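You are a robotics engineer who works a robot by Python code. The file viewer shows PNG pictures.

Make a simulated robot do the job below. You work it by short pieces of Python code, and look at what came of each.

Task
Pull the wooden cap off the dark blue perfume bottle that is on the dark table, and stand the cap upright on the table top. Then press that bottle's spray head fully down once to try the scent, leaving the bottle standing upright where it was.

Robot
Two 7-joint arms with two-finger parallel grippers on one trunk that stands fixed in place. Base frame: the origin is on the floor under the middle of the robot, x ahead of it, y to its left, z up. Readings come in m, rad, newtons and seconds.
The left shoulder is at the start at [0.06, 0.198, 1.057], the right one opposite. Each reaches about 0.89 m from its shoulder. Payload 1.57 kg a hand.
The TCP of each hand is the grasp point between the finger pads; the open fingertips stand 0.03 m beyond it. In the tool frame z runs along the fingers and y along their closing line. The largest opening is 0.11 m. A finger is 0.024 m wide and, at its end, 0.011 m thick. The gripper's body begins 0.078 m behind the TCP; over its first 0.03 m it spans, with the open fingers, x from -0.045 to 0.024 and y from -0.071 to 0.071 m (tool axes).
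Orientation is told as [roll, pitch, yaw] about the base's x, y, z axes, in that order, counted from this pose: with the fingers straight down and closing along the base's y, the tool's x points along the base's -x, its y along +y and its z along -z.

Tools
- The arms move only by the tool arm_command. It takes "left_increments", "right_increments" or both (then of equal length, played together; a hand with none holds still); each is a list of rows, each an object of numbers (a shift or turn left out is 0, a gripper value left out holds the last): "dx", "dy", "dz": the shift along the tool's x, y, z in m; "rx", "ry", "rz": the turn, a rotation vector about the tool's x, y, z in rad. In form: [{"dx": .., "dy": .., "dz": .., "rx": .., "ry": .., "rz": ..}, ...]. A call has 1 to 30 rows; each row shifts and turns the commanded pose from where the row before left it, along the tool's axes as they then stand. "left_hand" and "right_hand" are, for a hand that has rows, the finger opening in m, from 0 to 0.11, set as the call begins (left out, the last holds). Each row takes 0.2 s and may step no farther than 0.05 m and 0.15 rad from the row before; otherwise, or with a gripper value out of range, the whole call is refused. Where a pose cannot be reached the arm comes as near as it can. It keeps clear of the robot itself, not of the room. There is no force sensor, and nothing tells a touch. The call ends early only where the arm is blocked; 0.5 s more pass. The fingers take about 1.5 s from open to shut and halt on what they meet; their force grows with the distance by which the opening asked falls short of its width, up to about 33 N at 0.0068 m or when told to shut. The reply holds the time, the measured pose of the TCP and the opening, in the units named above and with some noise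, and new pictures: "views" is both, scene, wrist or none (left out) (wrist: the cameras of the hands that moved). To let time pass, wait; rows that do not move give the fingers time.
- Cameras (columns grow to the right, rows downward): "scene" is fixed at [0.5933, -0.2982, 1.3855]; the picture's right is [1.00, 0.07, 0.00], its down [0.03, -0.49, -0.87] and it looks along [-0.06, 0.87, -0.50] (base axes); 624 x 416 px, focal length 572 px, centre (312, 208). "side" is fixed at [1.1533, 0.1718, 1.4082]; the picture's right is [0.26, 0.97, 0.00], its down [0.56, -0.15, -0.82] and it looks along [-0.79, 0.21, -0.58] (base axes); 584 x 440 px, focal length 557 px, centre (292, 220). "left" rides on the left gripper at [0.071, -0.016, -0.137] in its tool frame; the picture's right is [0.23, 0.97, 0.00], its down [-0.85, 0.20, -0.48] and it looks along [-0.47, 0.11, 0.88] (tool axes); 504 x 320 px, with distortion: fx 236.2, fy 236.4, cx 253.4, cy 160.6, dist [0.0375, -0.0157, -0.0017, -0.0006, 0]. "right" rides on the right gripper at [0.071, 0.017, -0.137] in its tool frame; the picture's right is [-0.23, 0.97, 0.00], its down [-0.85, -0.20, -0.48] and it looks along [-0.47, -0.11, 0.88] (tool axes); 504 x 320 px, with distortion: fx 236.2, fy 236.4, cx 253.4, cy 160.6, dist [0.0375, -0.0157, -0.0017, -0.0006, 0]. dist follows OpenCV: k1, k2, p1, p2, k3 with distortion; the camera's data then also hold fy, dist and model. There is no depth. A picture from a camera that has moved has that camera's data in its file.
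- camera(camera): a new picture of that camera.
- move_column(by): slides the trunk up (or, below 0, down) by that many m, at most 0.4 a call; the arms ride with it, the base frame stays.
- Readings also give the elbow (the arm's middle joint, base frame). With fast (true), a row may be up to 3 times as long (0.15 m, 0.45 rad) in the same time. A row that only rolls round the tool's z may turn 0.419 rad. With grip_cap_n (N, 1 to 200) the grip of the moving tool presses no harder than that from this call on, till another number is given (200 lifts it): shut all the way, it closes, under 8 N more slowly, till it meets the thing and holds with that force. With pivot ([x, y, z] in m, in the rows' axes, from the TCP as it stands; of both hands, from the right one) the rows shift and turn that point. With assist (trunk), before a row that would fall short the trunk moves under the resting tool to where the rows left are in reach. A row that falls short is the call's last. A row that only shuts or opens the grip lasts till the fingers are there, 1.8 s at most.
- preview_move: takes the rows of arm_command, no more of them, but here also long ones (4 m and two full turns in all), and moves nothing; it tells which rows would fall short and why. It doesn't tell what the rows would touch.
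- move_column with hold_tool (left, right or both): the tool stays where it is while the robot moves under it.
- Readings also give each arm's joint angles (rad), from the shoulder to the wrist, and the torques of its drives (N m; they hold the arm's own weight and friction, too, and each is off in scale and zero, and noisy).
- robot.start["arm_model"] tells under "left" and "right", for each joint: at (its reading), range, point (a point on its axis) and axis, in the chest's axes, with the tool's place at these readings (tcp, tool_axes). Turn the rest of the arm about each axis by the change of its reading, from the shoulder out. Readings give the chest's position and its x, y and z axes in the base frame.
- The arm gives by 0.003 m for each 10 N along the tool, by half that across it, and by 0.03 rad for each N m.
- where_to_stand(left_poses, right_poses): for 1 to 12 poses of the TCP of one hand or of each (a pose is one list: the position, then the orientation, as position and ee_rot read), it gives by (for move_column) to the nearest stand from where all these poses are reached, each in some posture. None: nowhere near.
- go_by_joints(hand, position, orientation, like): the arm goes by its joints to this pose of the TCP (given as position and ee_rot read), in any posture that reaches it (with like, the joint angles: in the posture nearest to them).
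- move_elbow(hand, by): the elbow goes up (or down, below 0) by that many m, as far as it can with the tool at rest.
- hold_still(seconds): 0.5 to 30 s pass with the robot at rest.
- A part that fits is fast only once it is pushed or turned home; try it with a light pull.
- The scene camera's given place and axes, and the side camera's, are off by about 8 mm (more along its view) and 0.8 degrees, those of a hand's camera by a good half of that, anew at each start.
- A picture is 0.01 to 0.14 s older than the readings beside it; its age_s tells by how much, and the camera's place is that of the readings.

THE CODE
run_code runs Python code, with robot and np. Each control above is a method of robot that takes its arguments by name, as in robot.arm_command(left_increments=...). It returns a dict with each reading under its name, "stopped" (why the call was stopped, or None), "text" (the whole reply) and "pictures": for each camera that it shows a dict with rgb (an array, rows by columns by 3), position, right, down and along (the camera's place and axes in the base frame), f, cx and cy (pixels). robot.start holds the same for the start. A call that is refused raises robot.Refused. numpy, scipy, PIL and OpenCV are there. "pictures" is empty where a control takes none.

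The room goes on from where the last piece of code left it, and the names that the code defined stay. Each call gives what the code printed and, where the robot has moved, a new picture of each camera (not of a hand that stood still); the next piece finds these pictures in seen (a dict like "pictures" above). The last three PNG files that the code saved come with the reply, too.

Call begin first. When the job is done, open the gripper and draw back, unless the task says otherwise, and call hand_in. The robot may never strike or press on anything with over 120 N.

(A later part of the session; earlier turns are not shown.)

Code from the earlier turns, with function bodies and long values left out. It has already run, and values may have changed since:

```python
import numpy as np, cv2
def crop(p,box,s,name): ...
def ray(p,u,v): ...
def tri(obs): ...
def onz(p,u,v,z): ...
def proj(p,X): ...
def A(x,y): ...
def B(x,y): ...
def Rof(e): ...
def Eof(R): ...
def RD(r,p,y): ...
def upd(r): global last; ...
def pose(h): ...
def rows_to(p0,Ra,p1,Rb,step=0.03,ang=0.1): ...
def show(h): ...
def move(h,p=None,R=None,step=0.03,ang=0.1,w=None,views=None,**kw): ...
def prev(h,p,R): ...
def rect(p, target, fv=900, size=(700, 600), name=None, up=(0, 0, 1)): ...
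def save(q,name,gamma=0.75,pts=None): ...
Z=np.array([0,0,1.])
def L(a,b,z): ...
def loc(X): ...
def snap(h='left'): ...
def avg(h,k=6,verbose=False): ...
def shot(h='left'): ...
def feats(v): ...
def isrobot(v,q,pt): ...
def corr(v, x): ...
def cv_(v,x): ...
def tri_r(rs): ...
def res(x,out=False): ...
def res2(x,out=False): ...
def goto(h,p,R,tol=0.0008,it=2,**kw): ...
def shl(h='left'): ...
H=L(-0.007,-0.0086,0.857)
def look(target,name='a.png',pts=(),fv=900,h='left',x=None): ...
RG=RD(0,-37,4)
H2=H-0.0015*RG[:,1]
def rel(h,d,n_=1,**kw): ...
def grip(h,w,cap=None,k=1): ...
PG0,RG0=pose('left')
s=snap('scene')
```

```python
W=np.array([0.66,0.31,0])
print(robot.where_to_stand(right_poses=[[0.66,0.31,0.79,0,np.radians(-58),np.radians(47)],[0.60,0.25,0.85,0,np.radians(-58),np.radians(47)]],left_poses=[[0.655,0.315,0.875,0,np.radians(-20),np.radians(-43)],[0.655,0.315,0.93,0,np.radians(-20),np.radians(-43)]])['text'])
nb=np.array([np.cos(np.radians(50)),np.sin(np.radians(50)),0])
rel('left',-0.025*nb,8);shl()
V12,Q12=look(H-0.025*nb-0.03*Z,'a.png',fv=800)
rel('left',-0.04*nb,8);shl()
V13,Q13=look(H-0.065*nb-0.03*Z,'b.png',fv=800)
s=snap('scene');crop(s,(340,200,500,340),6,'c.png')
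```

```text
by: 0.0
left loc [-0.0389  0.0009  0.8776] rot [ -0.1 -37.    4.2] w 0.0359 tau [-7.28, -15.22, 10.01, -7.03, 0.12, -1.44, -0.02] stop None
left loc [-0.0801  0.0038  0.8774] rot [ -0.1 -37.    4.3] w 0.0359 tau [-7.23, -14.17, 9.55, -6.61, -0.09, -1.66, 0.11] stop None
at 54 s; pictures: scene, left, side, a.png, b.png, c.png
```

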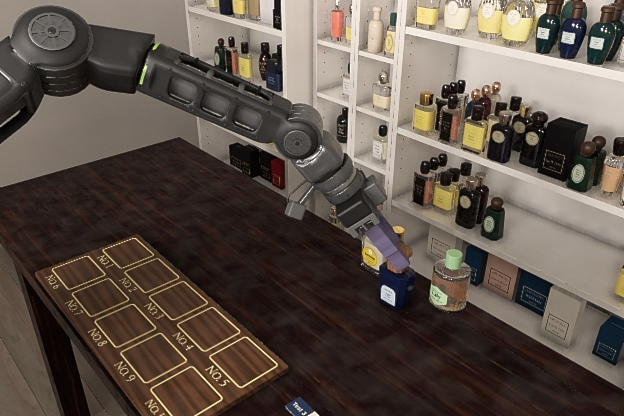

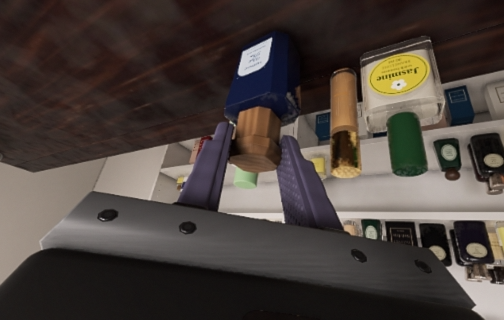

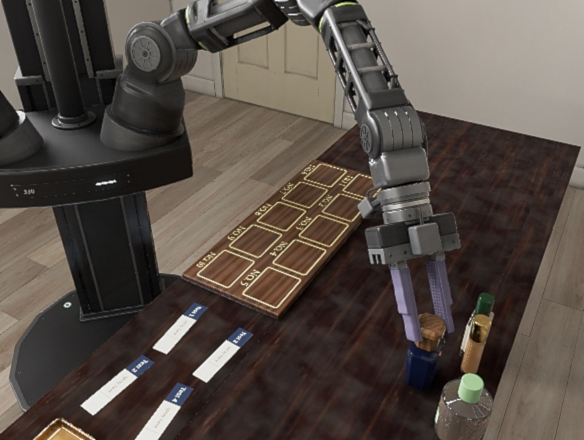

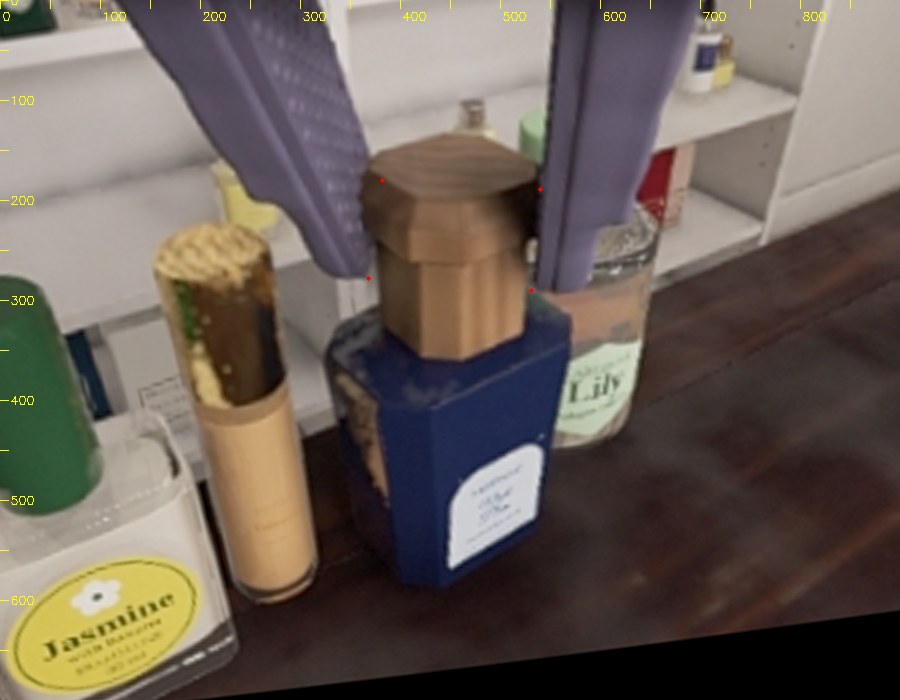

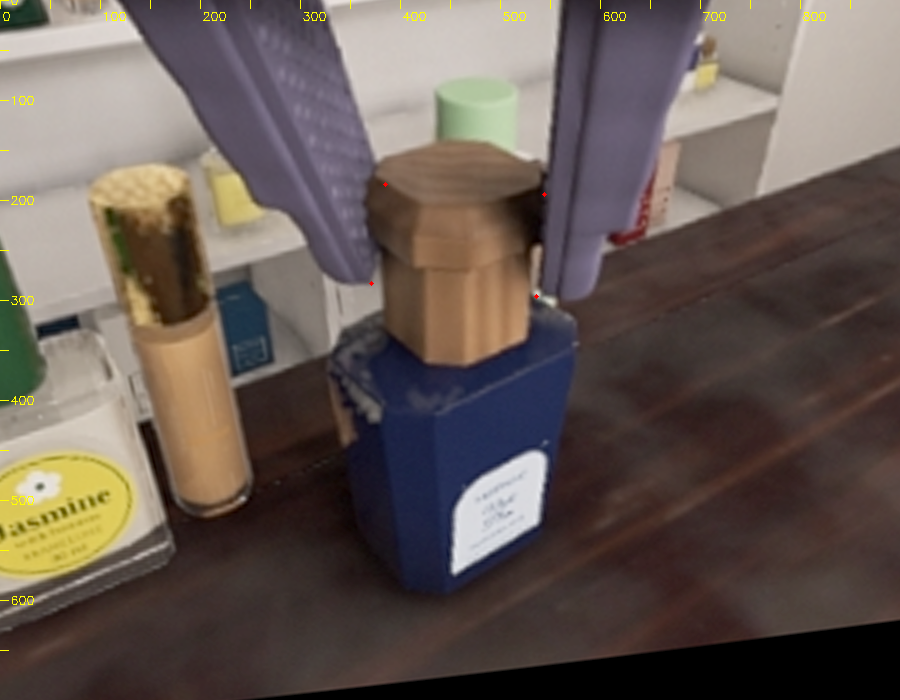

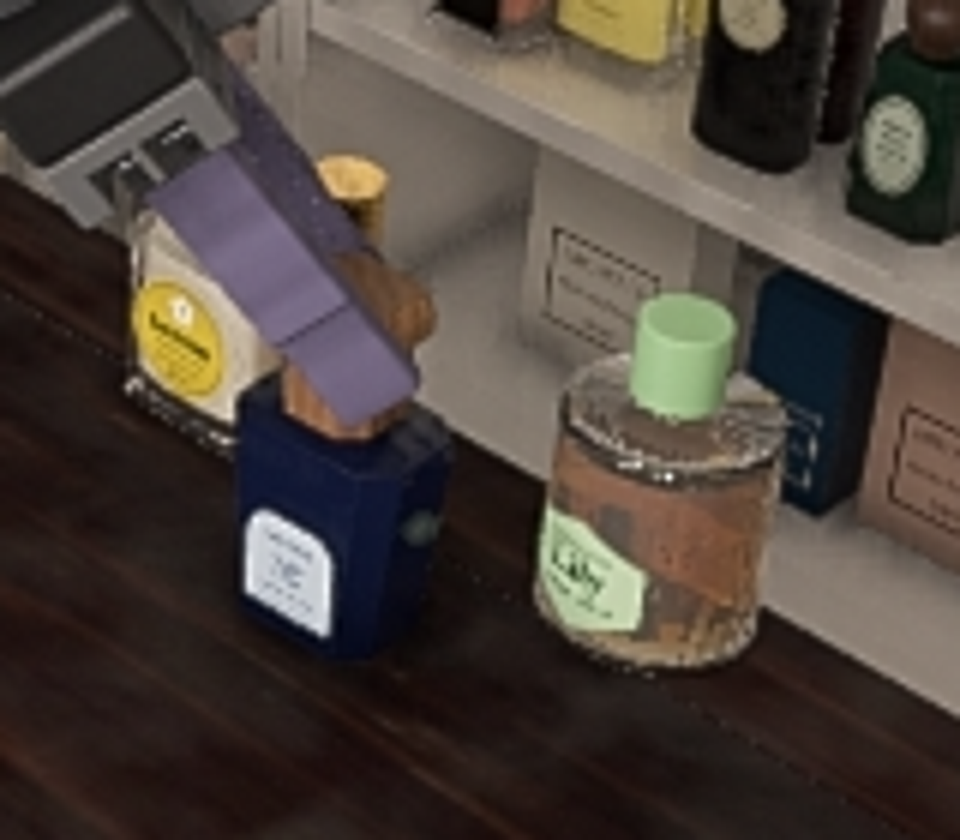

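```python
off=H-PG0;off[2]=0
tg=W-off+Z*(PG0[2]+0.007)
move('left',tg,RG,step=0.008);shl()
goto('left',tg-0.003*Z,RG);shl()
V14,Q14=look(W+0.827*Z,'a.png',fv=800)
goto('left',tg-0.0075*Z,RG,step=0.002,it=1);shl()
V15,Q15=look(W+0.827*Z,'b.png',fv=800);shl()
```

```text
left loc [-0.2389 -0.079   0.8825] rot [  0.1 -37.    3.6] w 0.0359 tau [-7.23, -12.22, 6.52, -7.53, -0.5, -0.82, 0.06] stop None
left loc [-0.2369 -0.0787  0.8748] rot [ -0.2 -37.3   3.6] w 0.0359 tau [-7.03, -11.64, 6.98, -8.11, -0.32, -0.75, 0.01] stop None
left loc [-0.2361 -0.0782  0.8725] rot [ -0.1 -36.8   4.2] w 0.0359 tau [-6.02, -10.22, 5.43, -5.09, -0.22, -0.52, 0.15] stop None
left loc [-0.2362 -0.0779  0.8724] rot [ -0.1 -36.9   4.2] w 0.0359 tau [-5.76, -10.37, 5.51, -5.54, -0.09, -0.4, -0.01] stop None
at 64 s; pictures: scene, left, side, a.png, b.png
```

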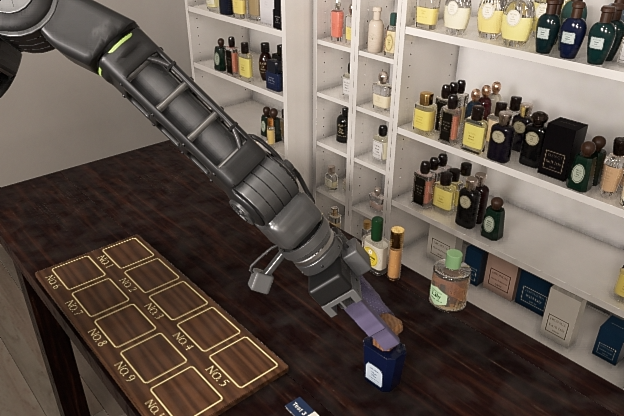

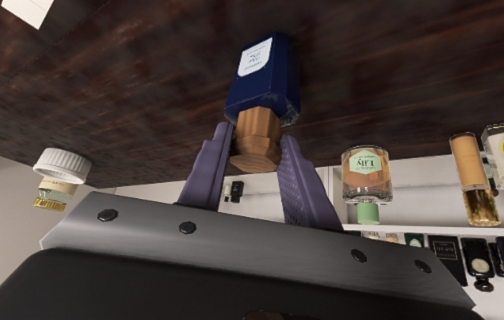

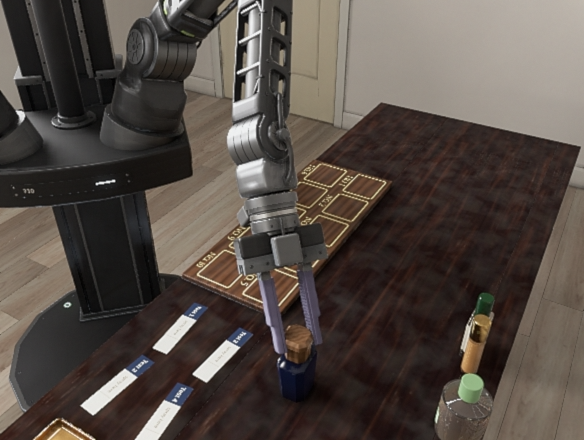

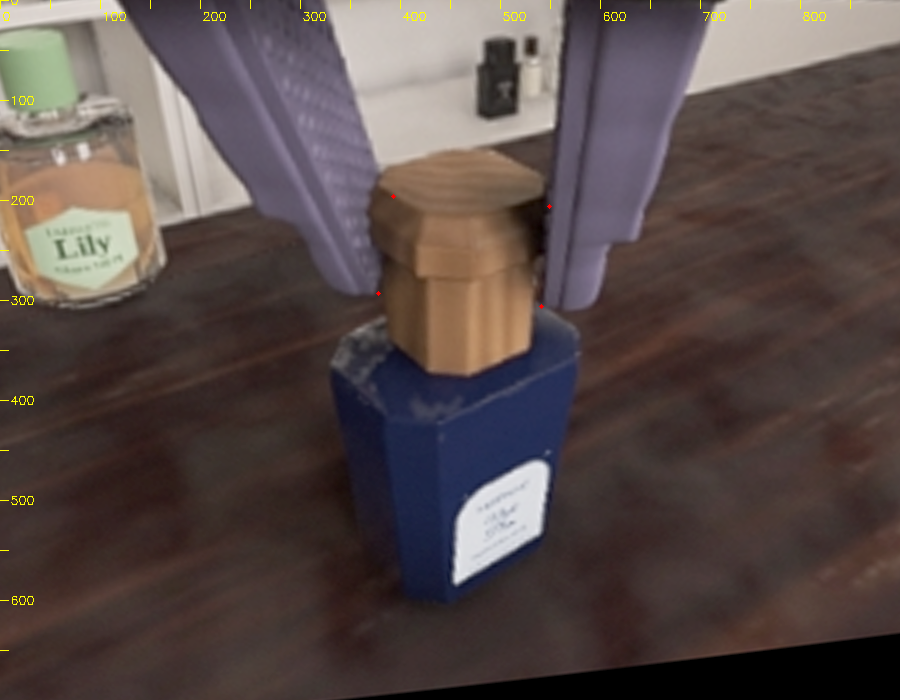

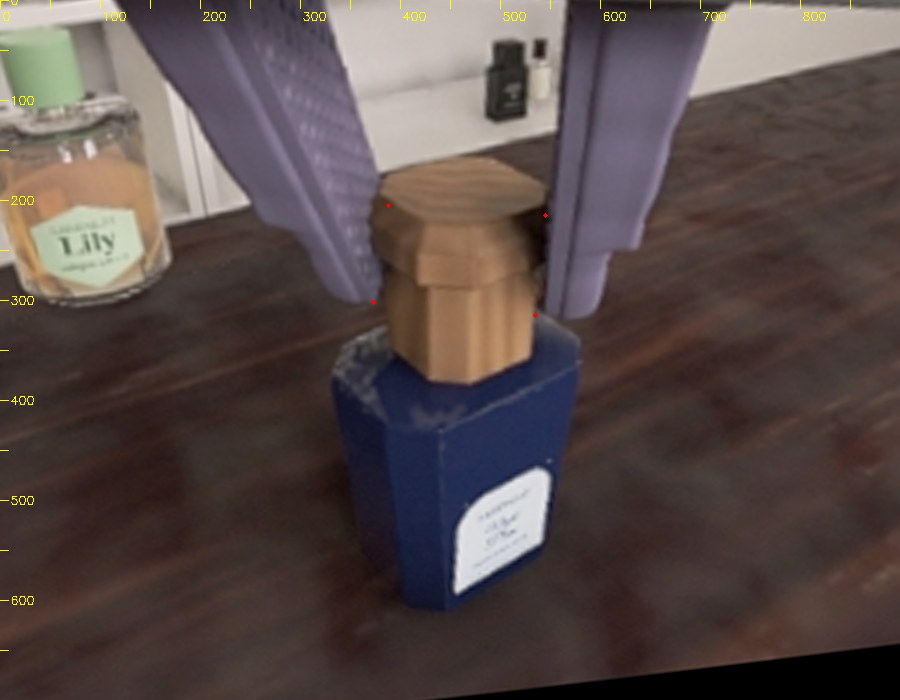

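```python
p,R=pose('left');HB=p+(H-PG0);print(HB)
grip('left',0.042,k=3);grip('left',0.06,k=3)
rel('left',-0.06*RG[:,2],6);shl()
V16,Q16=look(HB-0.03*Z,'a.png',fv=900,pts=[HB+0.008*Z])
RL=RD(0,-25,-42)
p,R=pose('left');move('left',p+0.02*Z,R)
goto('left',HB-0.09*RL[:,2],RL);shl();show('left')
V17,Q17=look(HB-0.03*Z,'b.png',fv=900,pts=[HB+0.008*Z])
```

```text
[0.6596 0.3112 0.8578]
left loc [-0.2599 -0.0499  0.9195] rot [ -0.2 -36.8   4.2] w 0.0601 tau [-5.3, -9.57, 6.03, -7.53, -0.18, -0.6, 0.01] stop None
left loc [-0.224  -0.0471  0.9391] rot [  0.2 -25.  -42. ] w 0.0601 tau [-6.56, -12.43, 9.63, -5.79, 0.44, -0.52, 0.03] stop None
left t 74.7 pos [0.6303 0.3361 0.9391] rot [  0.2 -25.  -42. ] w 0.0601 stopped None
   q [0.897, 0.716, 0.927, 1.377, -0.644, 1.007, -0.717] tau [-6.56, -12.43, 9.63, -5.79, 0.44, -0.52, 0.03] elbow [0.2194, 0.418, 1.2095] chest z 1.0579
at 75 s; pictures: scene, left, side, a.png, b.png
```

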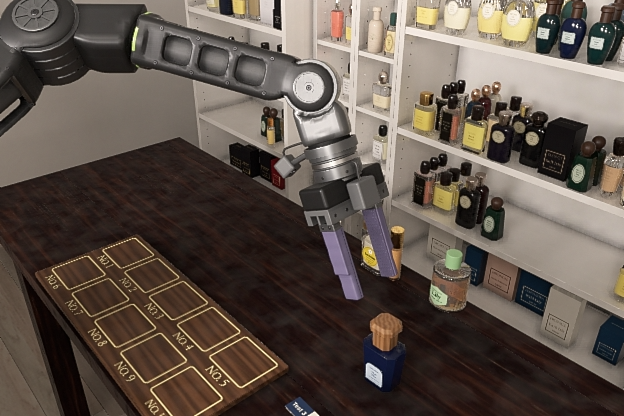

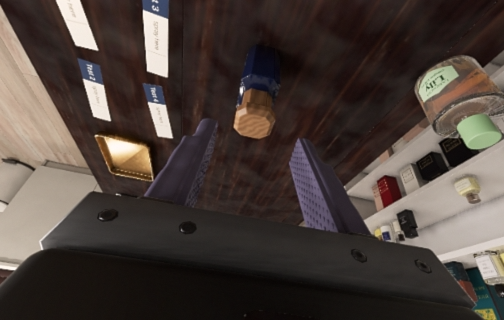

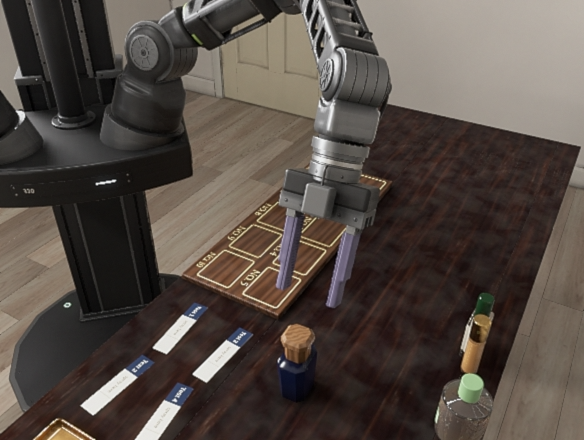

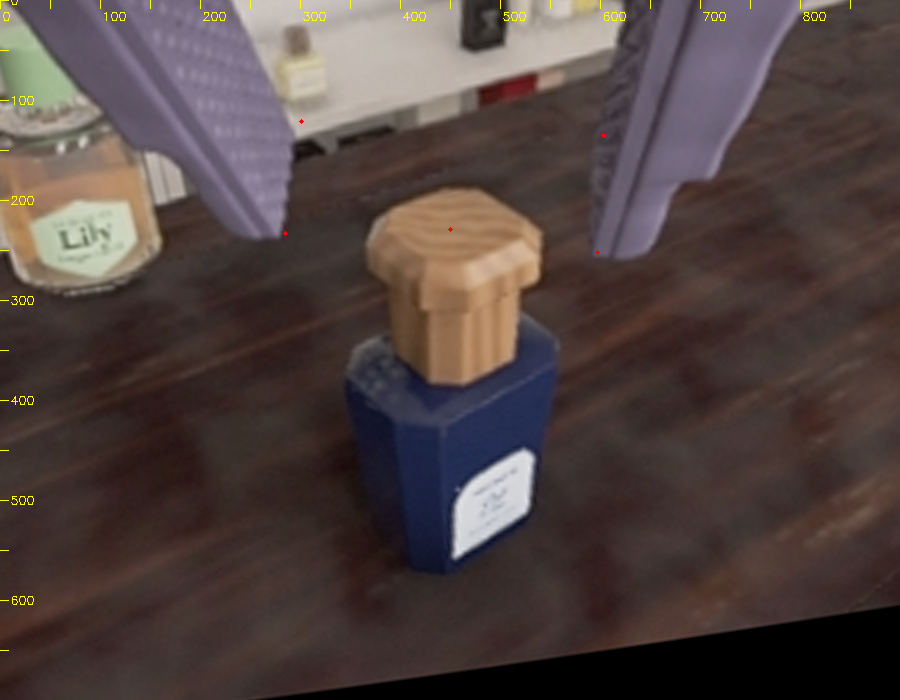

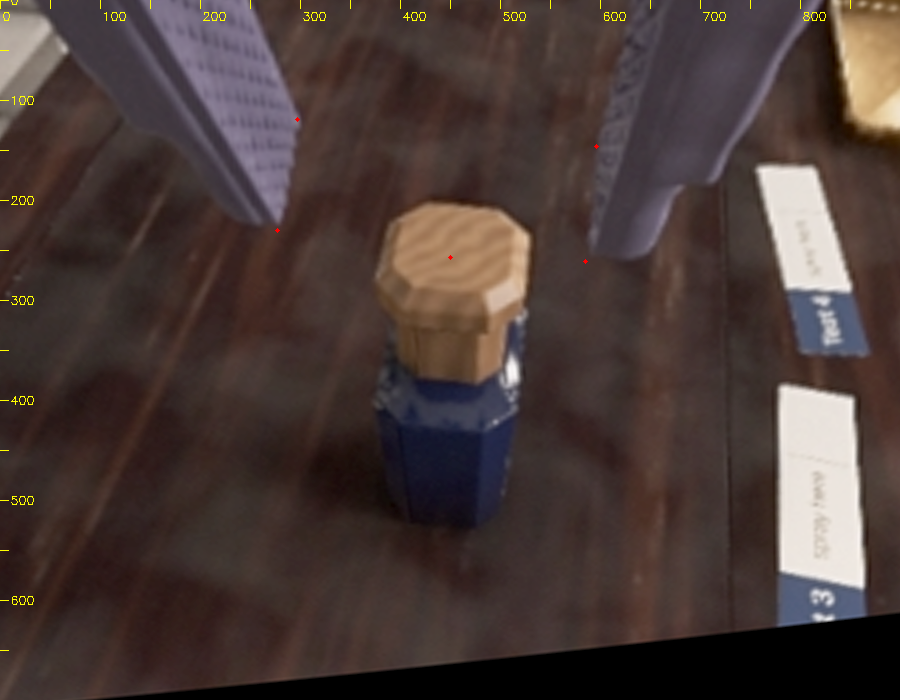

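```python
RR=RD(0,-62,49);BC=np.array([HB[0],HB[1],0.757+0.037])
pre=BC-0.085*RR[:,2]
prev('right',pre+0.06*Z,RR)
print(robot.where_to_stand(right_poses=[list(pre)+list(Eof(RR)),list(BC-0.016*RR[:,2])+list(Eof(RR))])['text'])
```

```text
every row is in reach
by: -0.1
at 75 s; pictures: scene, side
```

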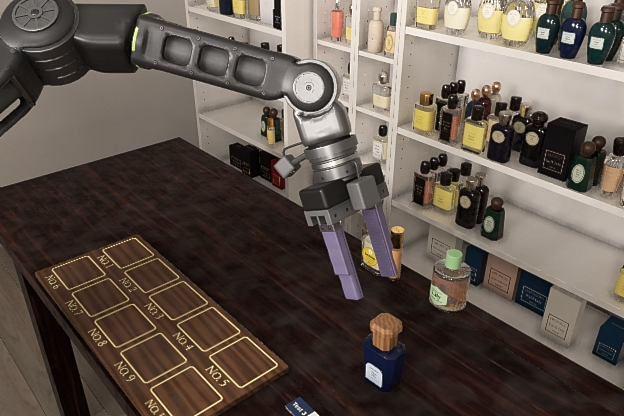

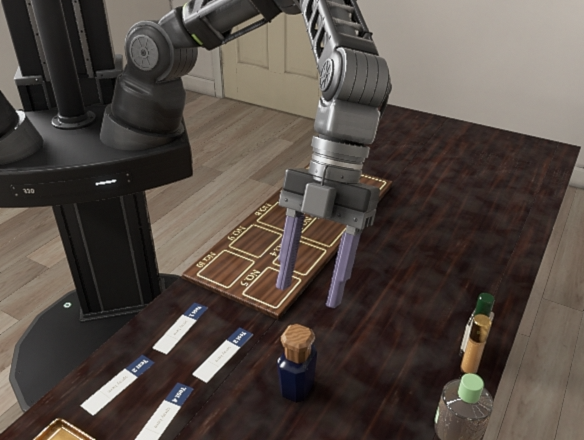

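```python
rel('left',[-0.02,0.02,0.04],3)
r=upd(robot.move_column(by=-0.1,hold_tool='both'));print(r['text'])
prev('right',pre+0.06*Z,RR)
move('right',pre+0.06*Z,RR,w=0.085);show('right')
prev('right',BC-0.016*RR[:,2],RR)
```

```text
time_s: 77.3
left_position: [0.6108, 0.3545, 0.979]
left_ee_rot: [-0.004, -0.443, -0.732]
left_grip_width: 0.0601
left_joint angles: [0.969, 0.634, 1.016, 1.342, -0.579, 1.127, -0.759]
left_joint torques: [-5.84, -11.42, 8.83, -5.76, 0.33, -0.68, 0.02]
left_elbow: [0.1963, 0.4149, 1.2123]
right_position: [0.3594, -0.1515, 1.06]
right_ee_rot: [-0.001, 0.0, 0.0]
right_grip_width: 0.1099
right_joint angles: [-0.855, -0.127, -0.4, 2.037, -0.367, 1.4, 0.559]
right_joint torques: [-1.78, -1.95, 3.87, -5.68, 0.08, 0.1, 0.01]
right_elbow: [0.0663, -0.3161, 1.3261]
right hand out of reach, approached as far as the arm can: row 1
trunk travel left (down, up): [-0.487, 0.103]
chest position: [0.0017, -0.0009, 1.0393]
chest axes: [[1.0, 0.0, -0.0013], [0.0, 1.0, -0.0007], [0.0013, 0.0007, 1.0]]
every row is in reach
right t 81.1 pos [0.6087 0.2562 0.8919] rot [  0.6 -61.8  48.9] w 0.0849 stopped None
   q [-0.712, 1.005, -0.182, 1.593, -0.487, -0.333, 0.23] tau [-6.01, -16.74, 1.94, -5.58, 0.28, -1.0, -0.01] elbow [0.2726, -0.0786, 1.2272] chest z 1.0381
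every row is in reach
at 81 s; pictures: scene, right, left, side
```

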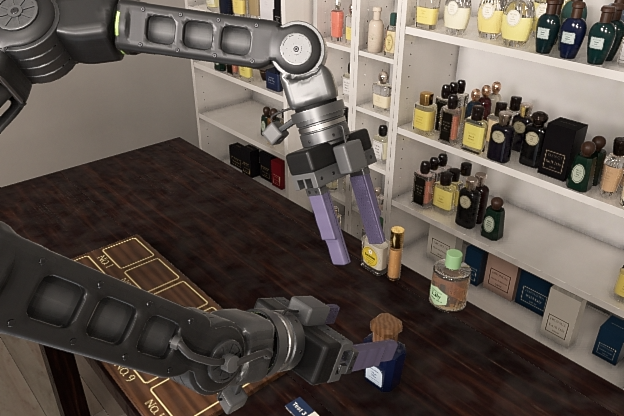

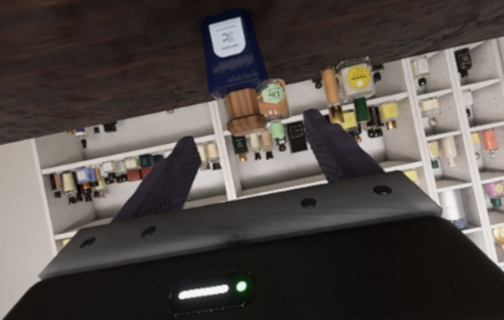

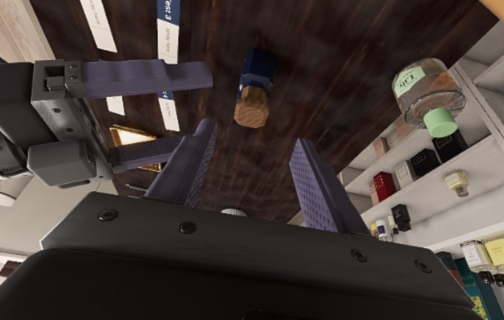

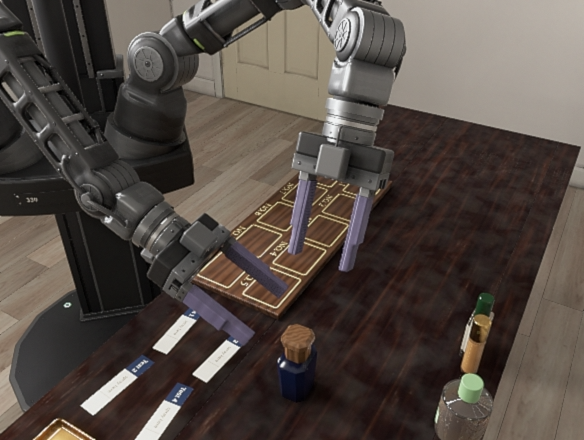

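```python
r=upd(robot.move_column(by=-0.04,hold_tool='both'));print(r['stopped'],r['chest position']);show('left')
goto('right',pre,RR,step=0.015);show('right')
HR=np.zeros(6)
VR1,QR1=look(BC+0.02*Z,'a.png',pts=[HB+0.008*Z,BC,BC*[1,1,0]+0.757*Z],h='right',x=HR,fv=800)
s=snap('scene');crop(s,(180,270,440,416),4,'c.png')
```

```text
None [0.0018, 0.0017, 1.0003]
left t 82.4 pos [0.6123 0.3561 0.9784] rot [ -0.3 -25.2 -41.9] w 0.0601 stopped None
   q [0.941, 0.602, 1.037, 1.267, -0.56, 1.22, -0.756] tau [-6.87, -11.41, 8.57, -6.12, 0.5, -0.44, -0.01] elbow [0.1968, 0.408, 1.1838] chest z 1.0003
right t 86.4 pos [0.6115 0.253  0.8327] rot [ -0.5 -62.2  49.6] w 0.0849 stopped None
   q [-0.702, 1.052, -0.194, 1.585, -0.475, -0.379, 0.211] tau [-4.85, -16.35, 2.08, -5.32, 0.21, -0.97, -0.01] elbow [0.2833, -0.0746, 1.1775] chest z 1.0003
at 87 s; pictures: scene, right, side, a.png, c.png
```

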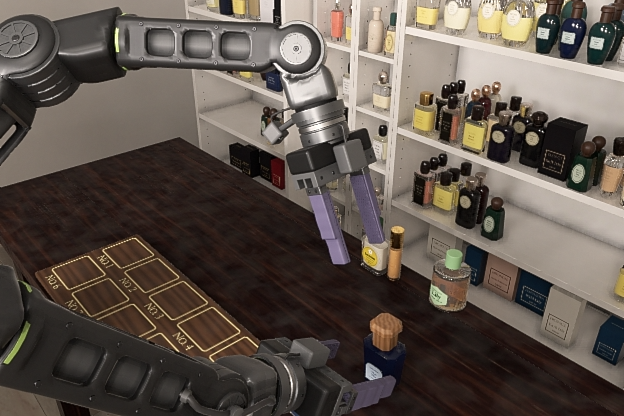

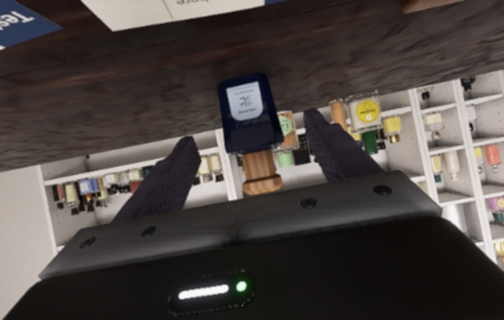

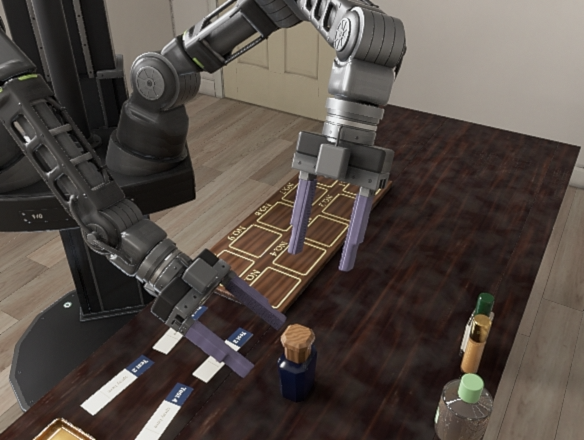

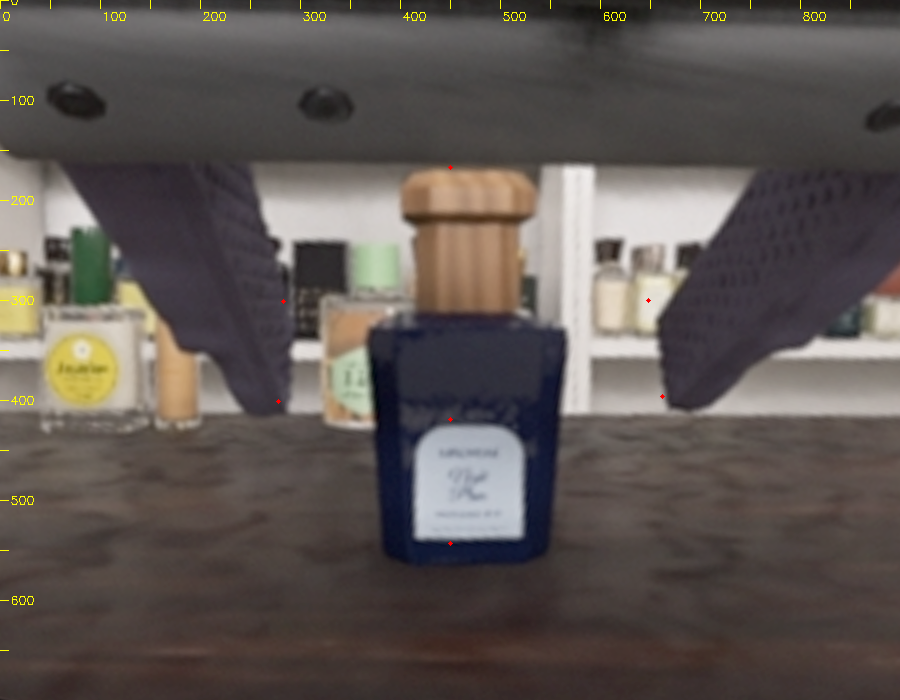

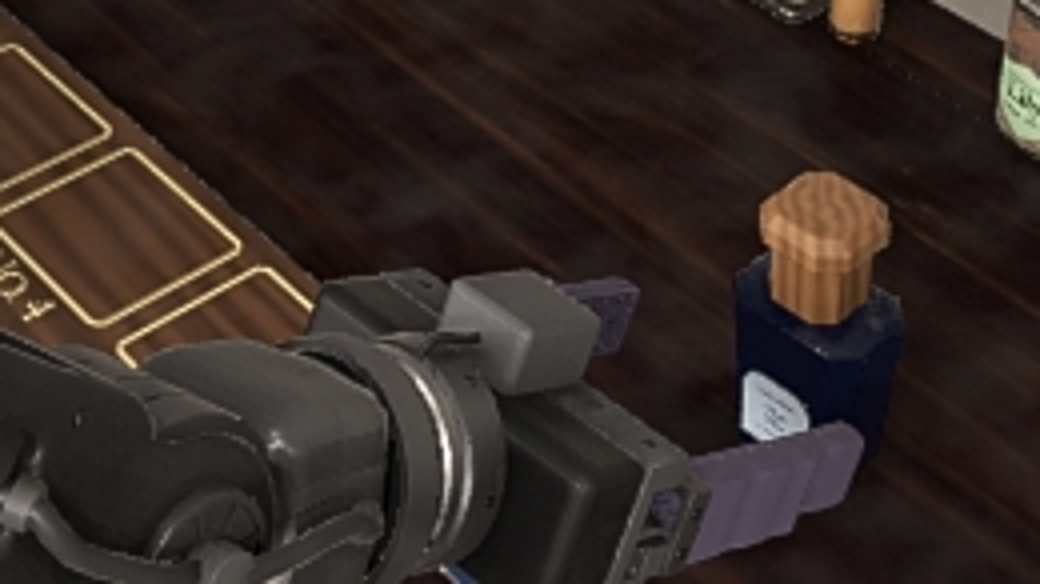

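```python
RR=RD(0,-62,47.5)
BC2=BC-0.0023*RR[:,1]+0.001*Z
goto('right',BC2-0.016*RR[:,2],RR,step=0.008);show('right')
VR2,QR2=look(BC+0.0*Z,'a.png',pts=[BC,BC*[1,1,0]+0.757*Z],h='right',x=HR,fv=700)
V18,Q18=look(HB-0.03*Z,'b.png',fv=900,pts=[HB+0.008*Z])
s=snap('side');crop(s,(140,250,380,440),4,'c.png')
```

```text
right t 89.6 pos [0.6516 0.2995 0.8025] rot [  0.6 -61.9  46.8] w 0.0849 stopped None
   q [-0.679, 1.279, -0.161, 1.244, -0.456, -0.257, 0.237] tau [-5.95, -18.67, 1.95, -5.78, 0.19, -0.93, 0.02] elbow [0.301, -0.0396, 1.1155] chest z 1.0003
at 91 s; pictures: scene, right, side, a.png, b.png, c.png
```

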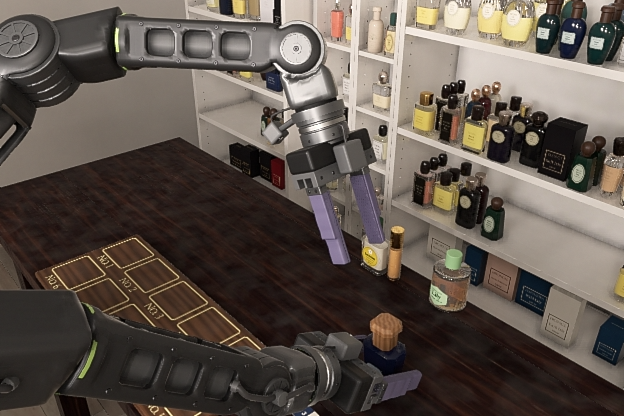

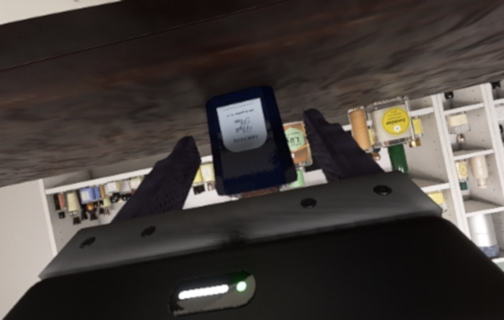

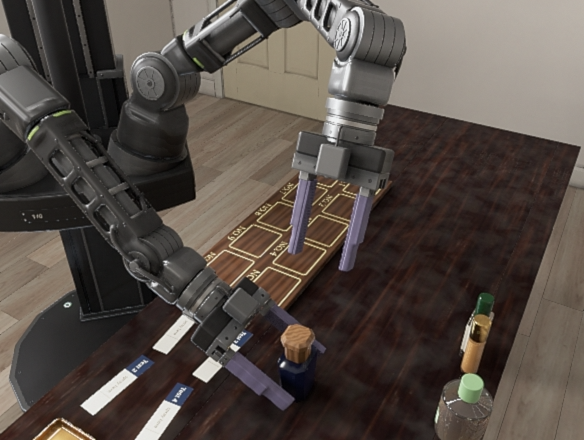

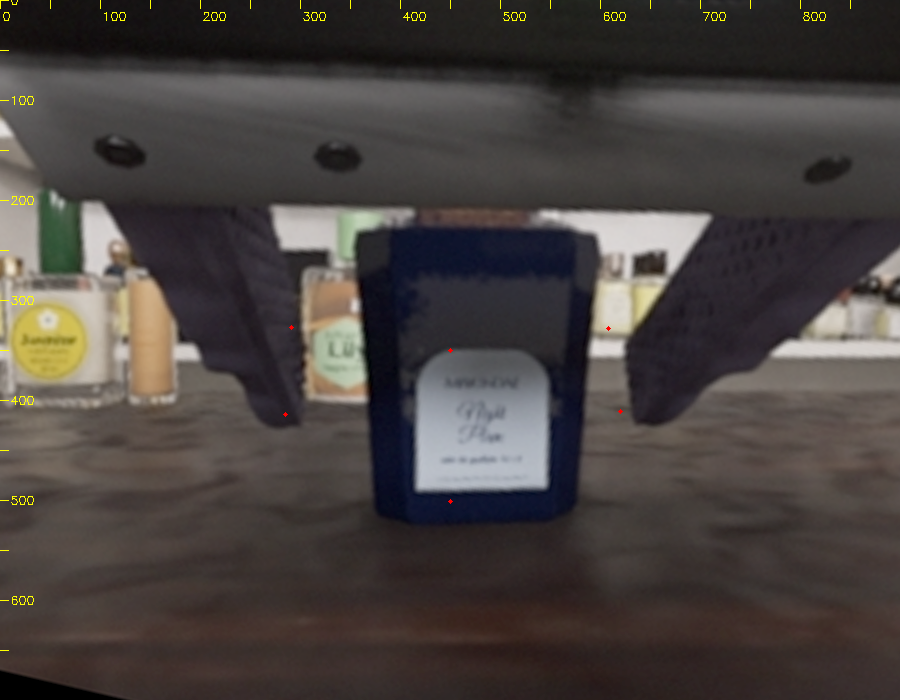

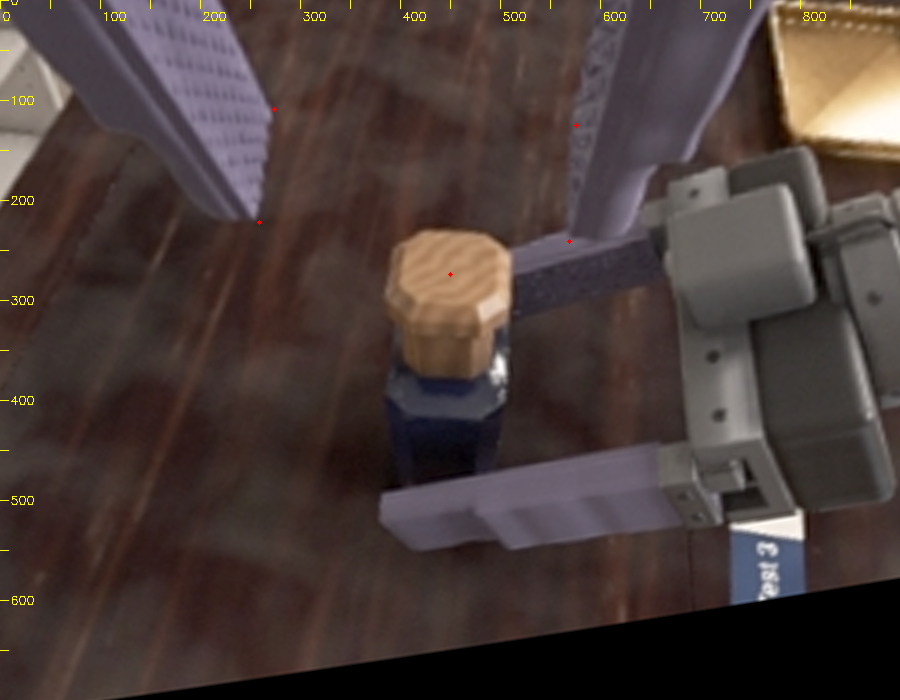

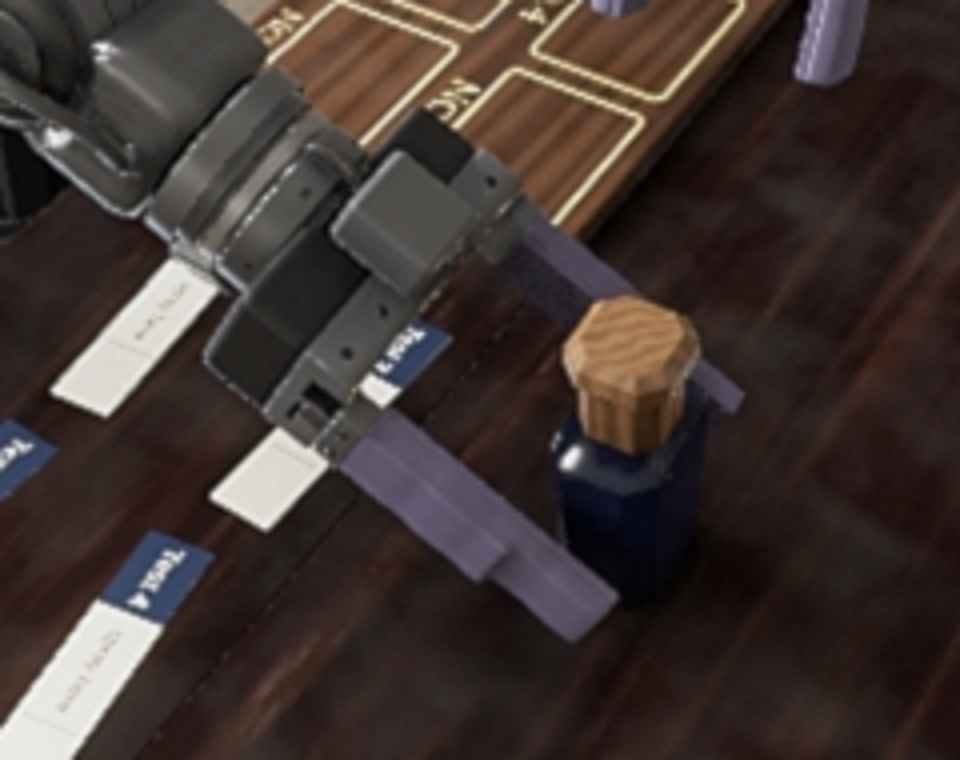

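```python
rel('right',-0.0012*RR[:,1]);show('right')
grip('right',0.0,6,k=8);show('right')
grip('right',0.0,30,k=4);show('right')
goto('left',HB-0.055*RL[:,2],RL,w=0.052,step=0.015);shl()
V19,Q19=look(HB-0.01*Z,'a.png',fv=900,pts=[HB+0.008*Z])
s=snap('side');crop(s,(160,220,400,440),4,'c.png')
```

```text
right t 90.9 pos [0.6517 0.2994 0.8025] rot [  0.6 -61.9  46.8] w 0.0849 stopped None
   q [-0.679, 1.279, -0.161, 1.244, -0.456, -0.257, 0.237] tau [-5.81, -18.43, 2.2, -5.58, 0.19, -0.94, 0.04] elbow [0.301, -0.0396, 1.1155] chest z 1.0003
right t 95.8 pos [0.6521 0.2992 0.8026] rot [  0.6 -61.9  46.8] w 0.0564 stopped None
   q [-0.675, 1.279, -0.157, 1.243, -0.457, -0.253, 0.237] tau [-5.19, -17.95, 1.8, -5.29, 0.23, -0.66, 0.0] elbow [0.301, -0.0416, 1.1148] chest z 1.0003
right t 97.2 pos [0.6522 0.2991 0.8027] rot [  0.5 -61.8  46.9] w 0.0558 stopped None
   q [-0.675, 1.278, -0.155, 1.243, -0.459, -0.251, 0.237] tau [-5.37, -18.39, 1.73, -5.23, 0.19, -0.63, 0.05] elbow [0.301, -0.0416, 1.1148] chest z 1.0003
left loc [-0.2256 -0.0619  0.9067] rot [ -0.1 -25.6 -42. ] w 0.0521 tau [-7.17, -12.03, 9.03, -6.19, 0.3, -0.49, 0.07] stop None
at 102 s; pictures: scene, right, left, side, a.png, c.png
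```

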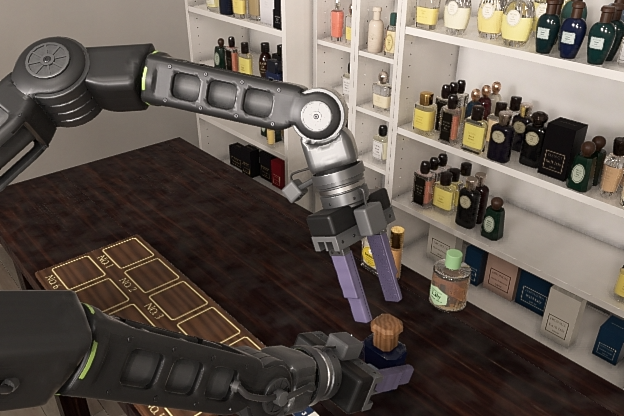

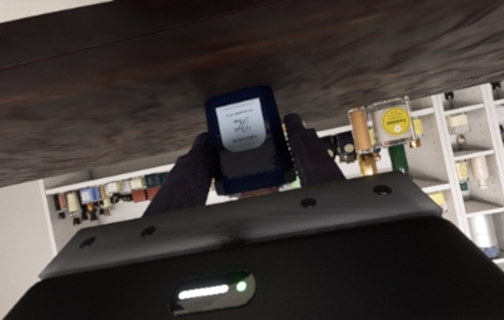

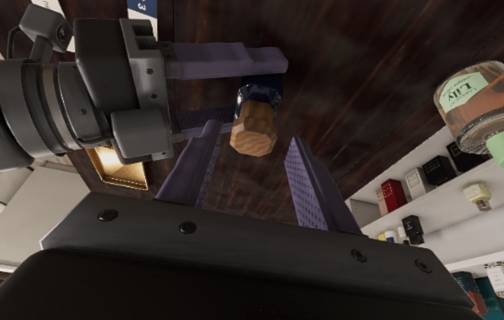

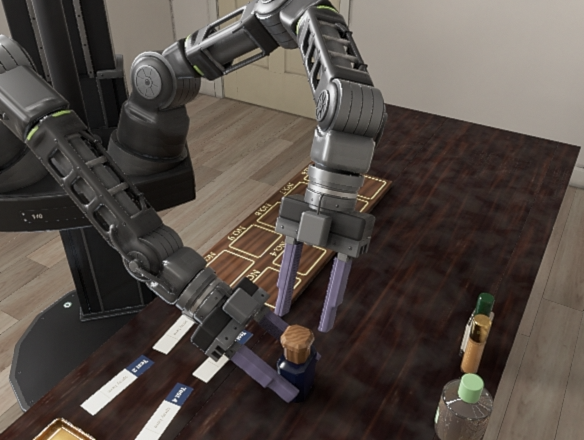

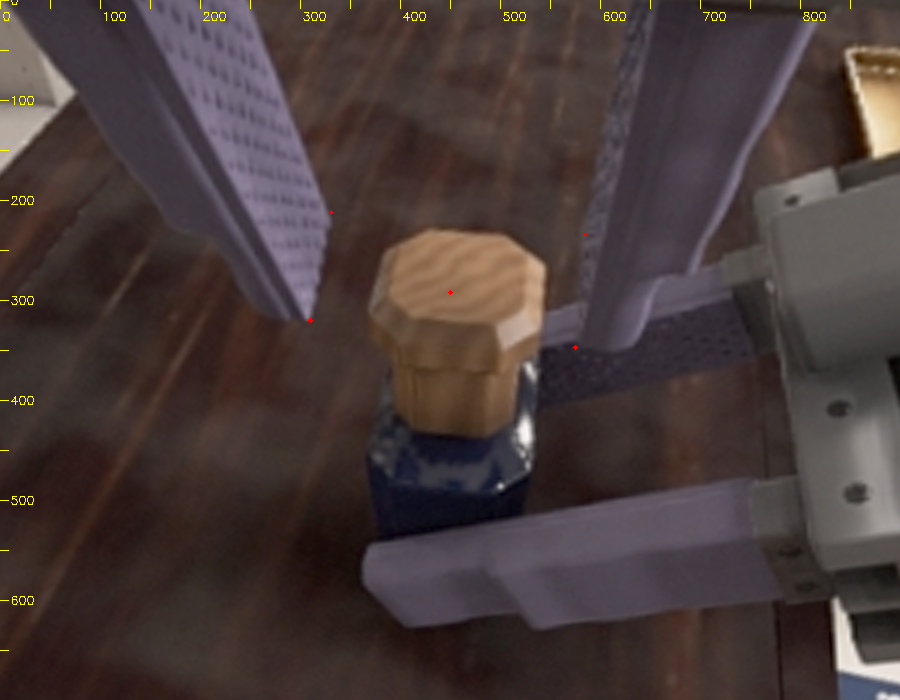

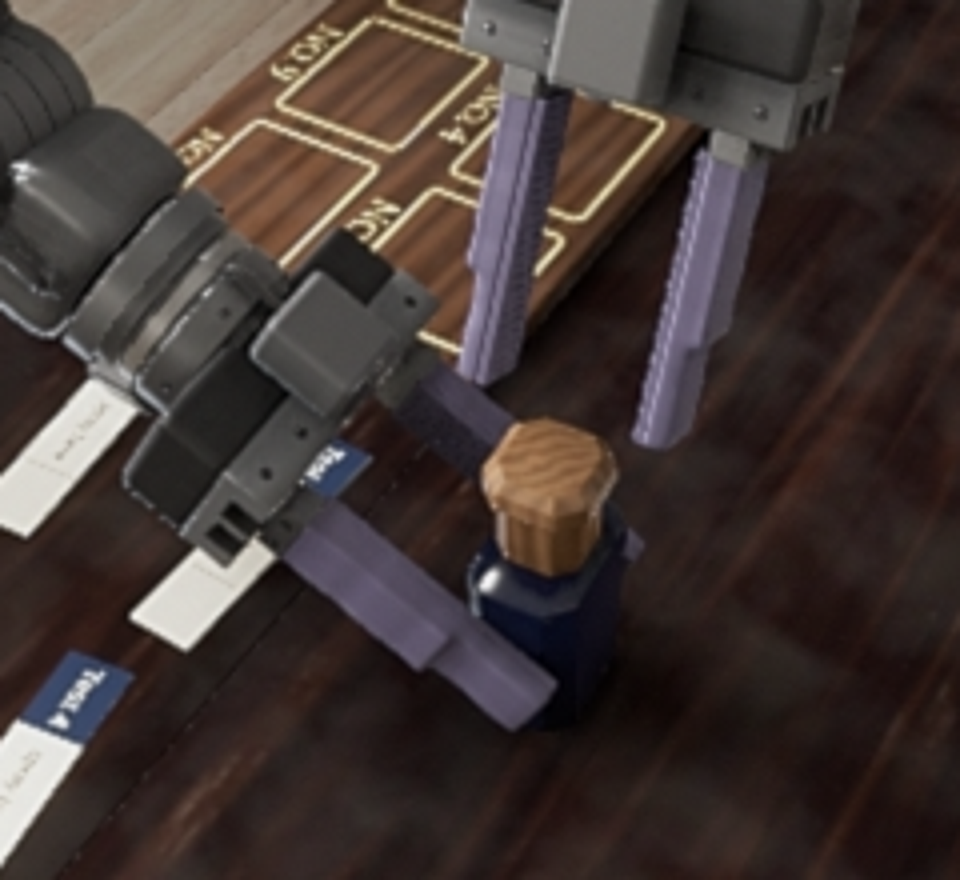

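```python
fw=np.array([np.cos(np.radians(-42)),np.sin(np.radians(-42)),0])
HB2=HB+0.002*fw
goto('left',HB2-0.015*RL[:,2],RL,step=0.008);shl()
V20,Q20=look(HB-0.01*Z,'a.png',fv=900,pts=[HB+0.008*Z])
s=snap('side');crop(s,(200,250,380,420),5,'c.png')
s=snap('scene');crop(s,(310,270,450,416),6,'b.png')
```

```text
left loc [-0.2261 -0.0816  0.8706] rot [  0.1 -25.  -42.2] w 0.0521 tau [-6.83, -12.39, 9.67, -5.71, 0.44, -0.56, 0.01] stop None
at 105 s; pictures: scene, left, side, a.png, c.png, b.png
```

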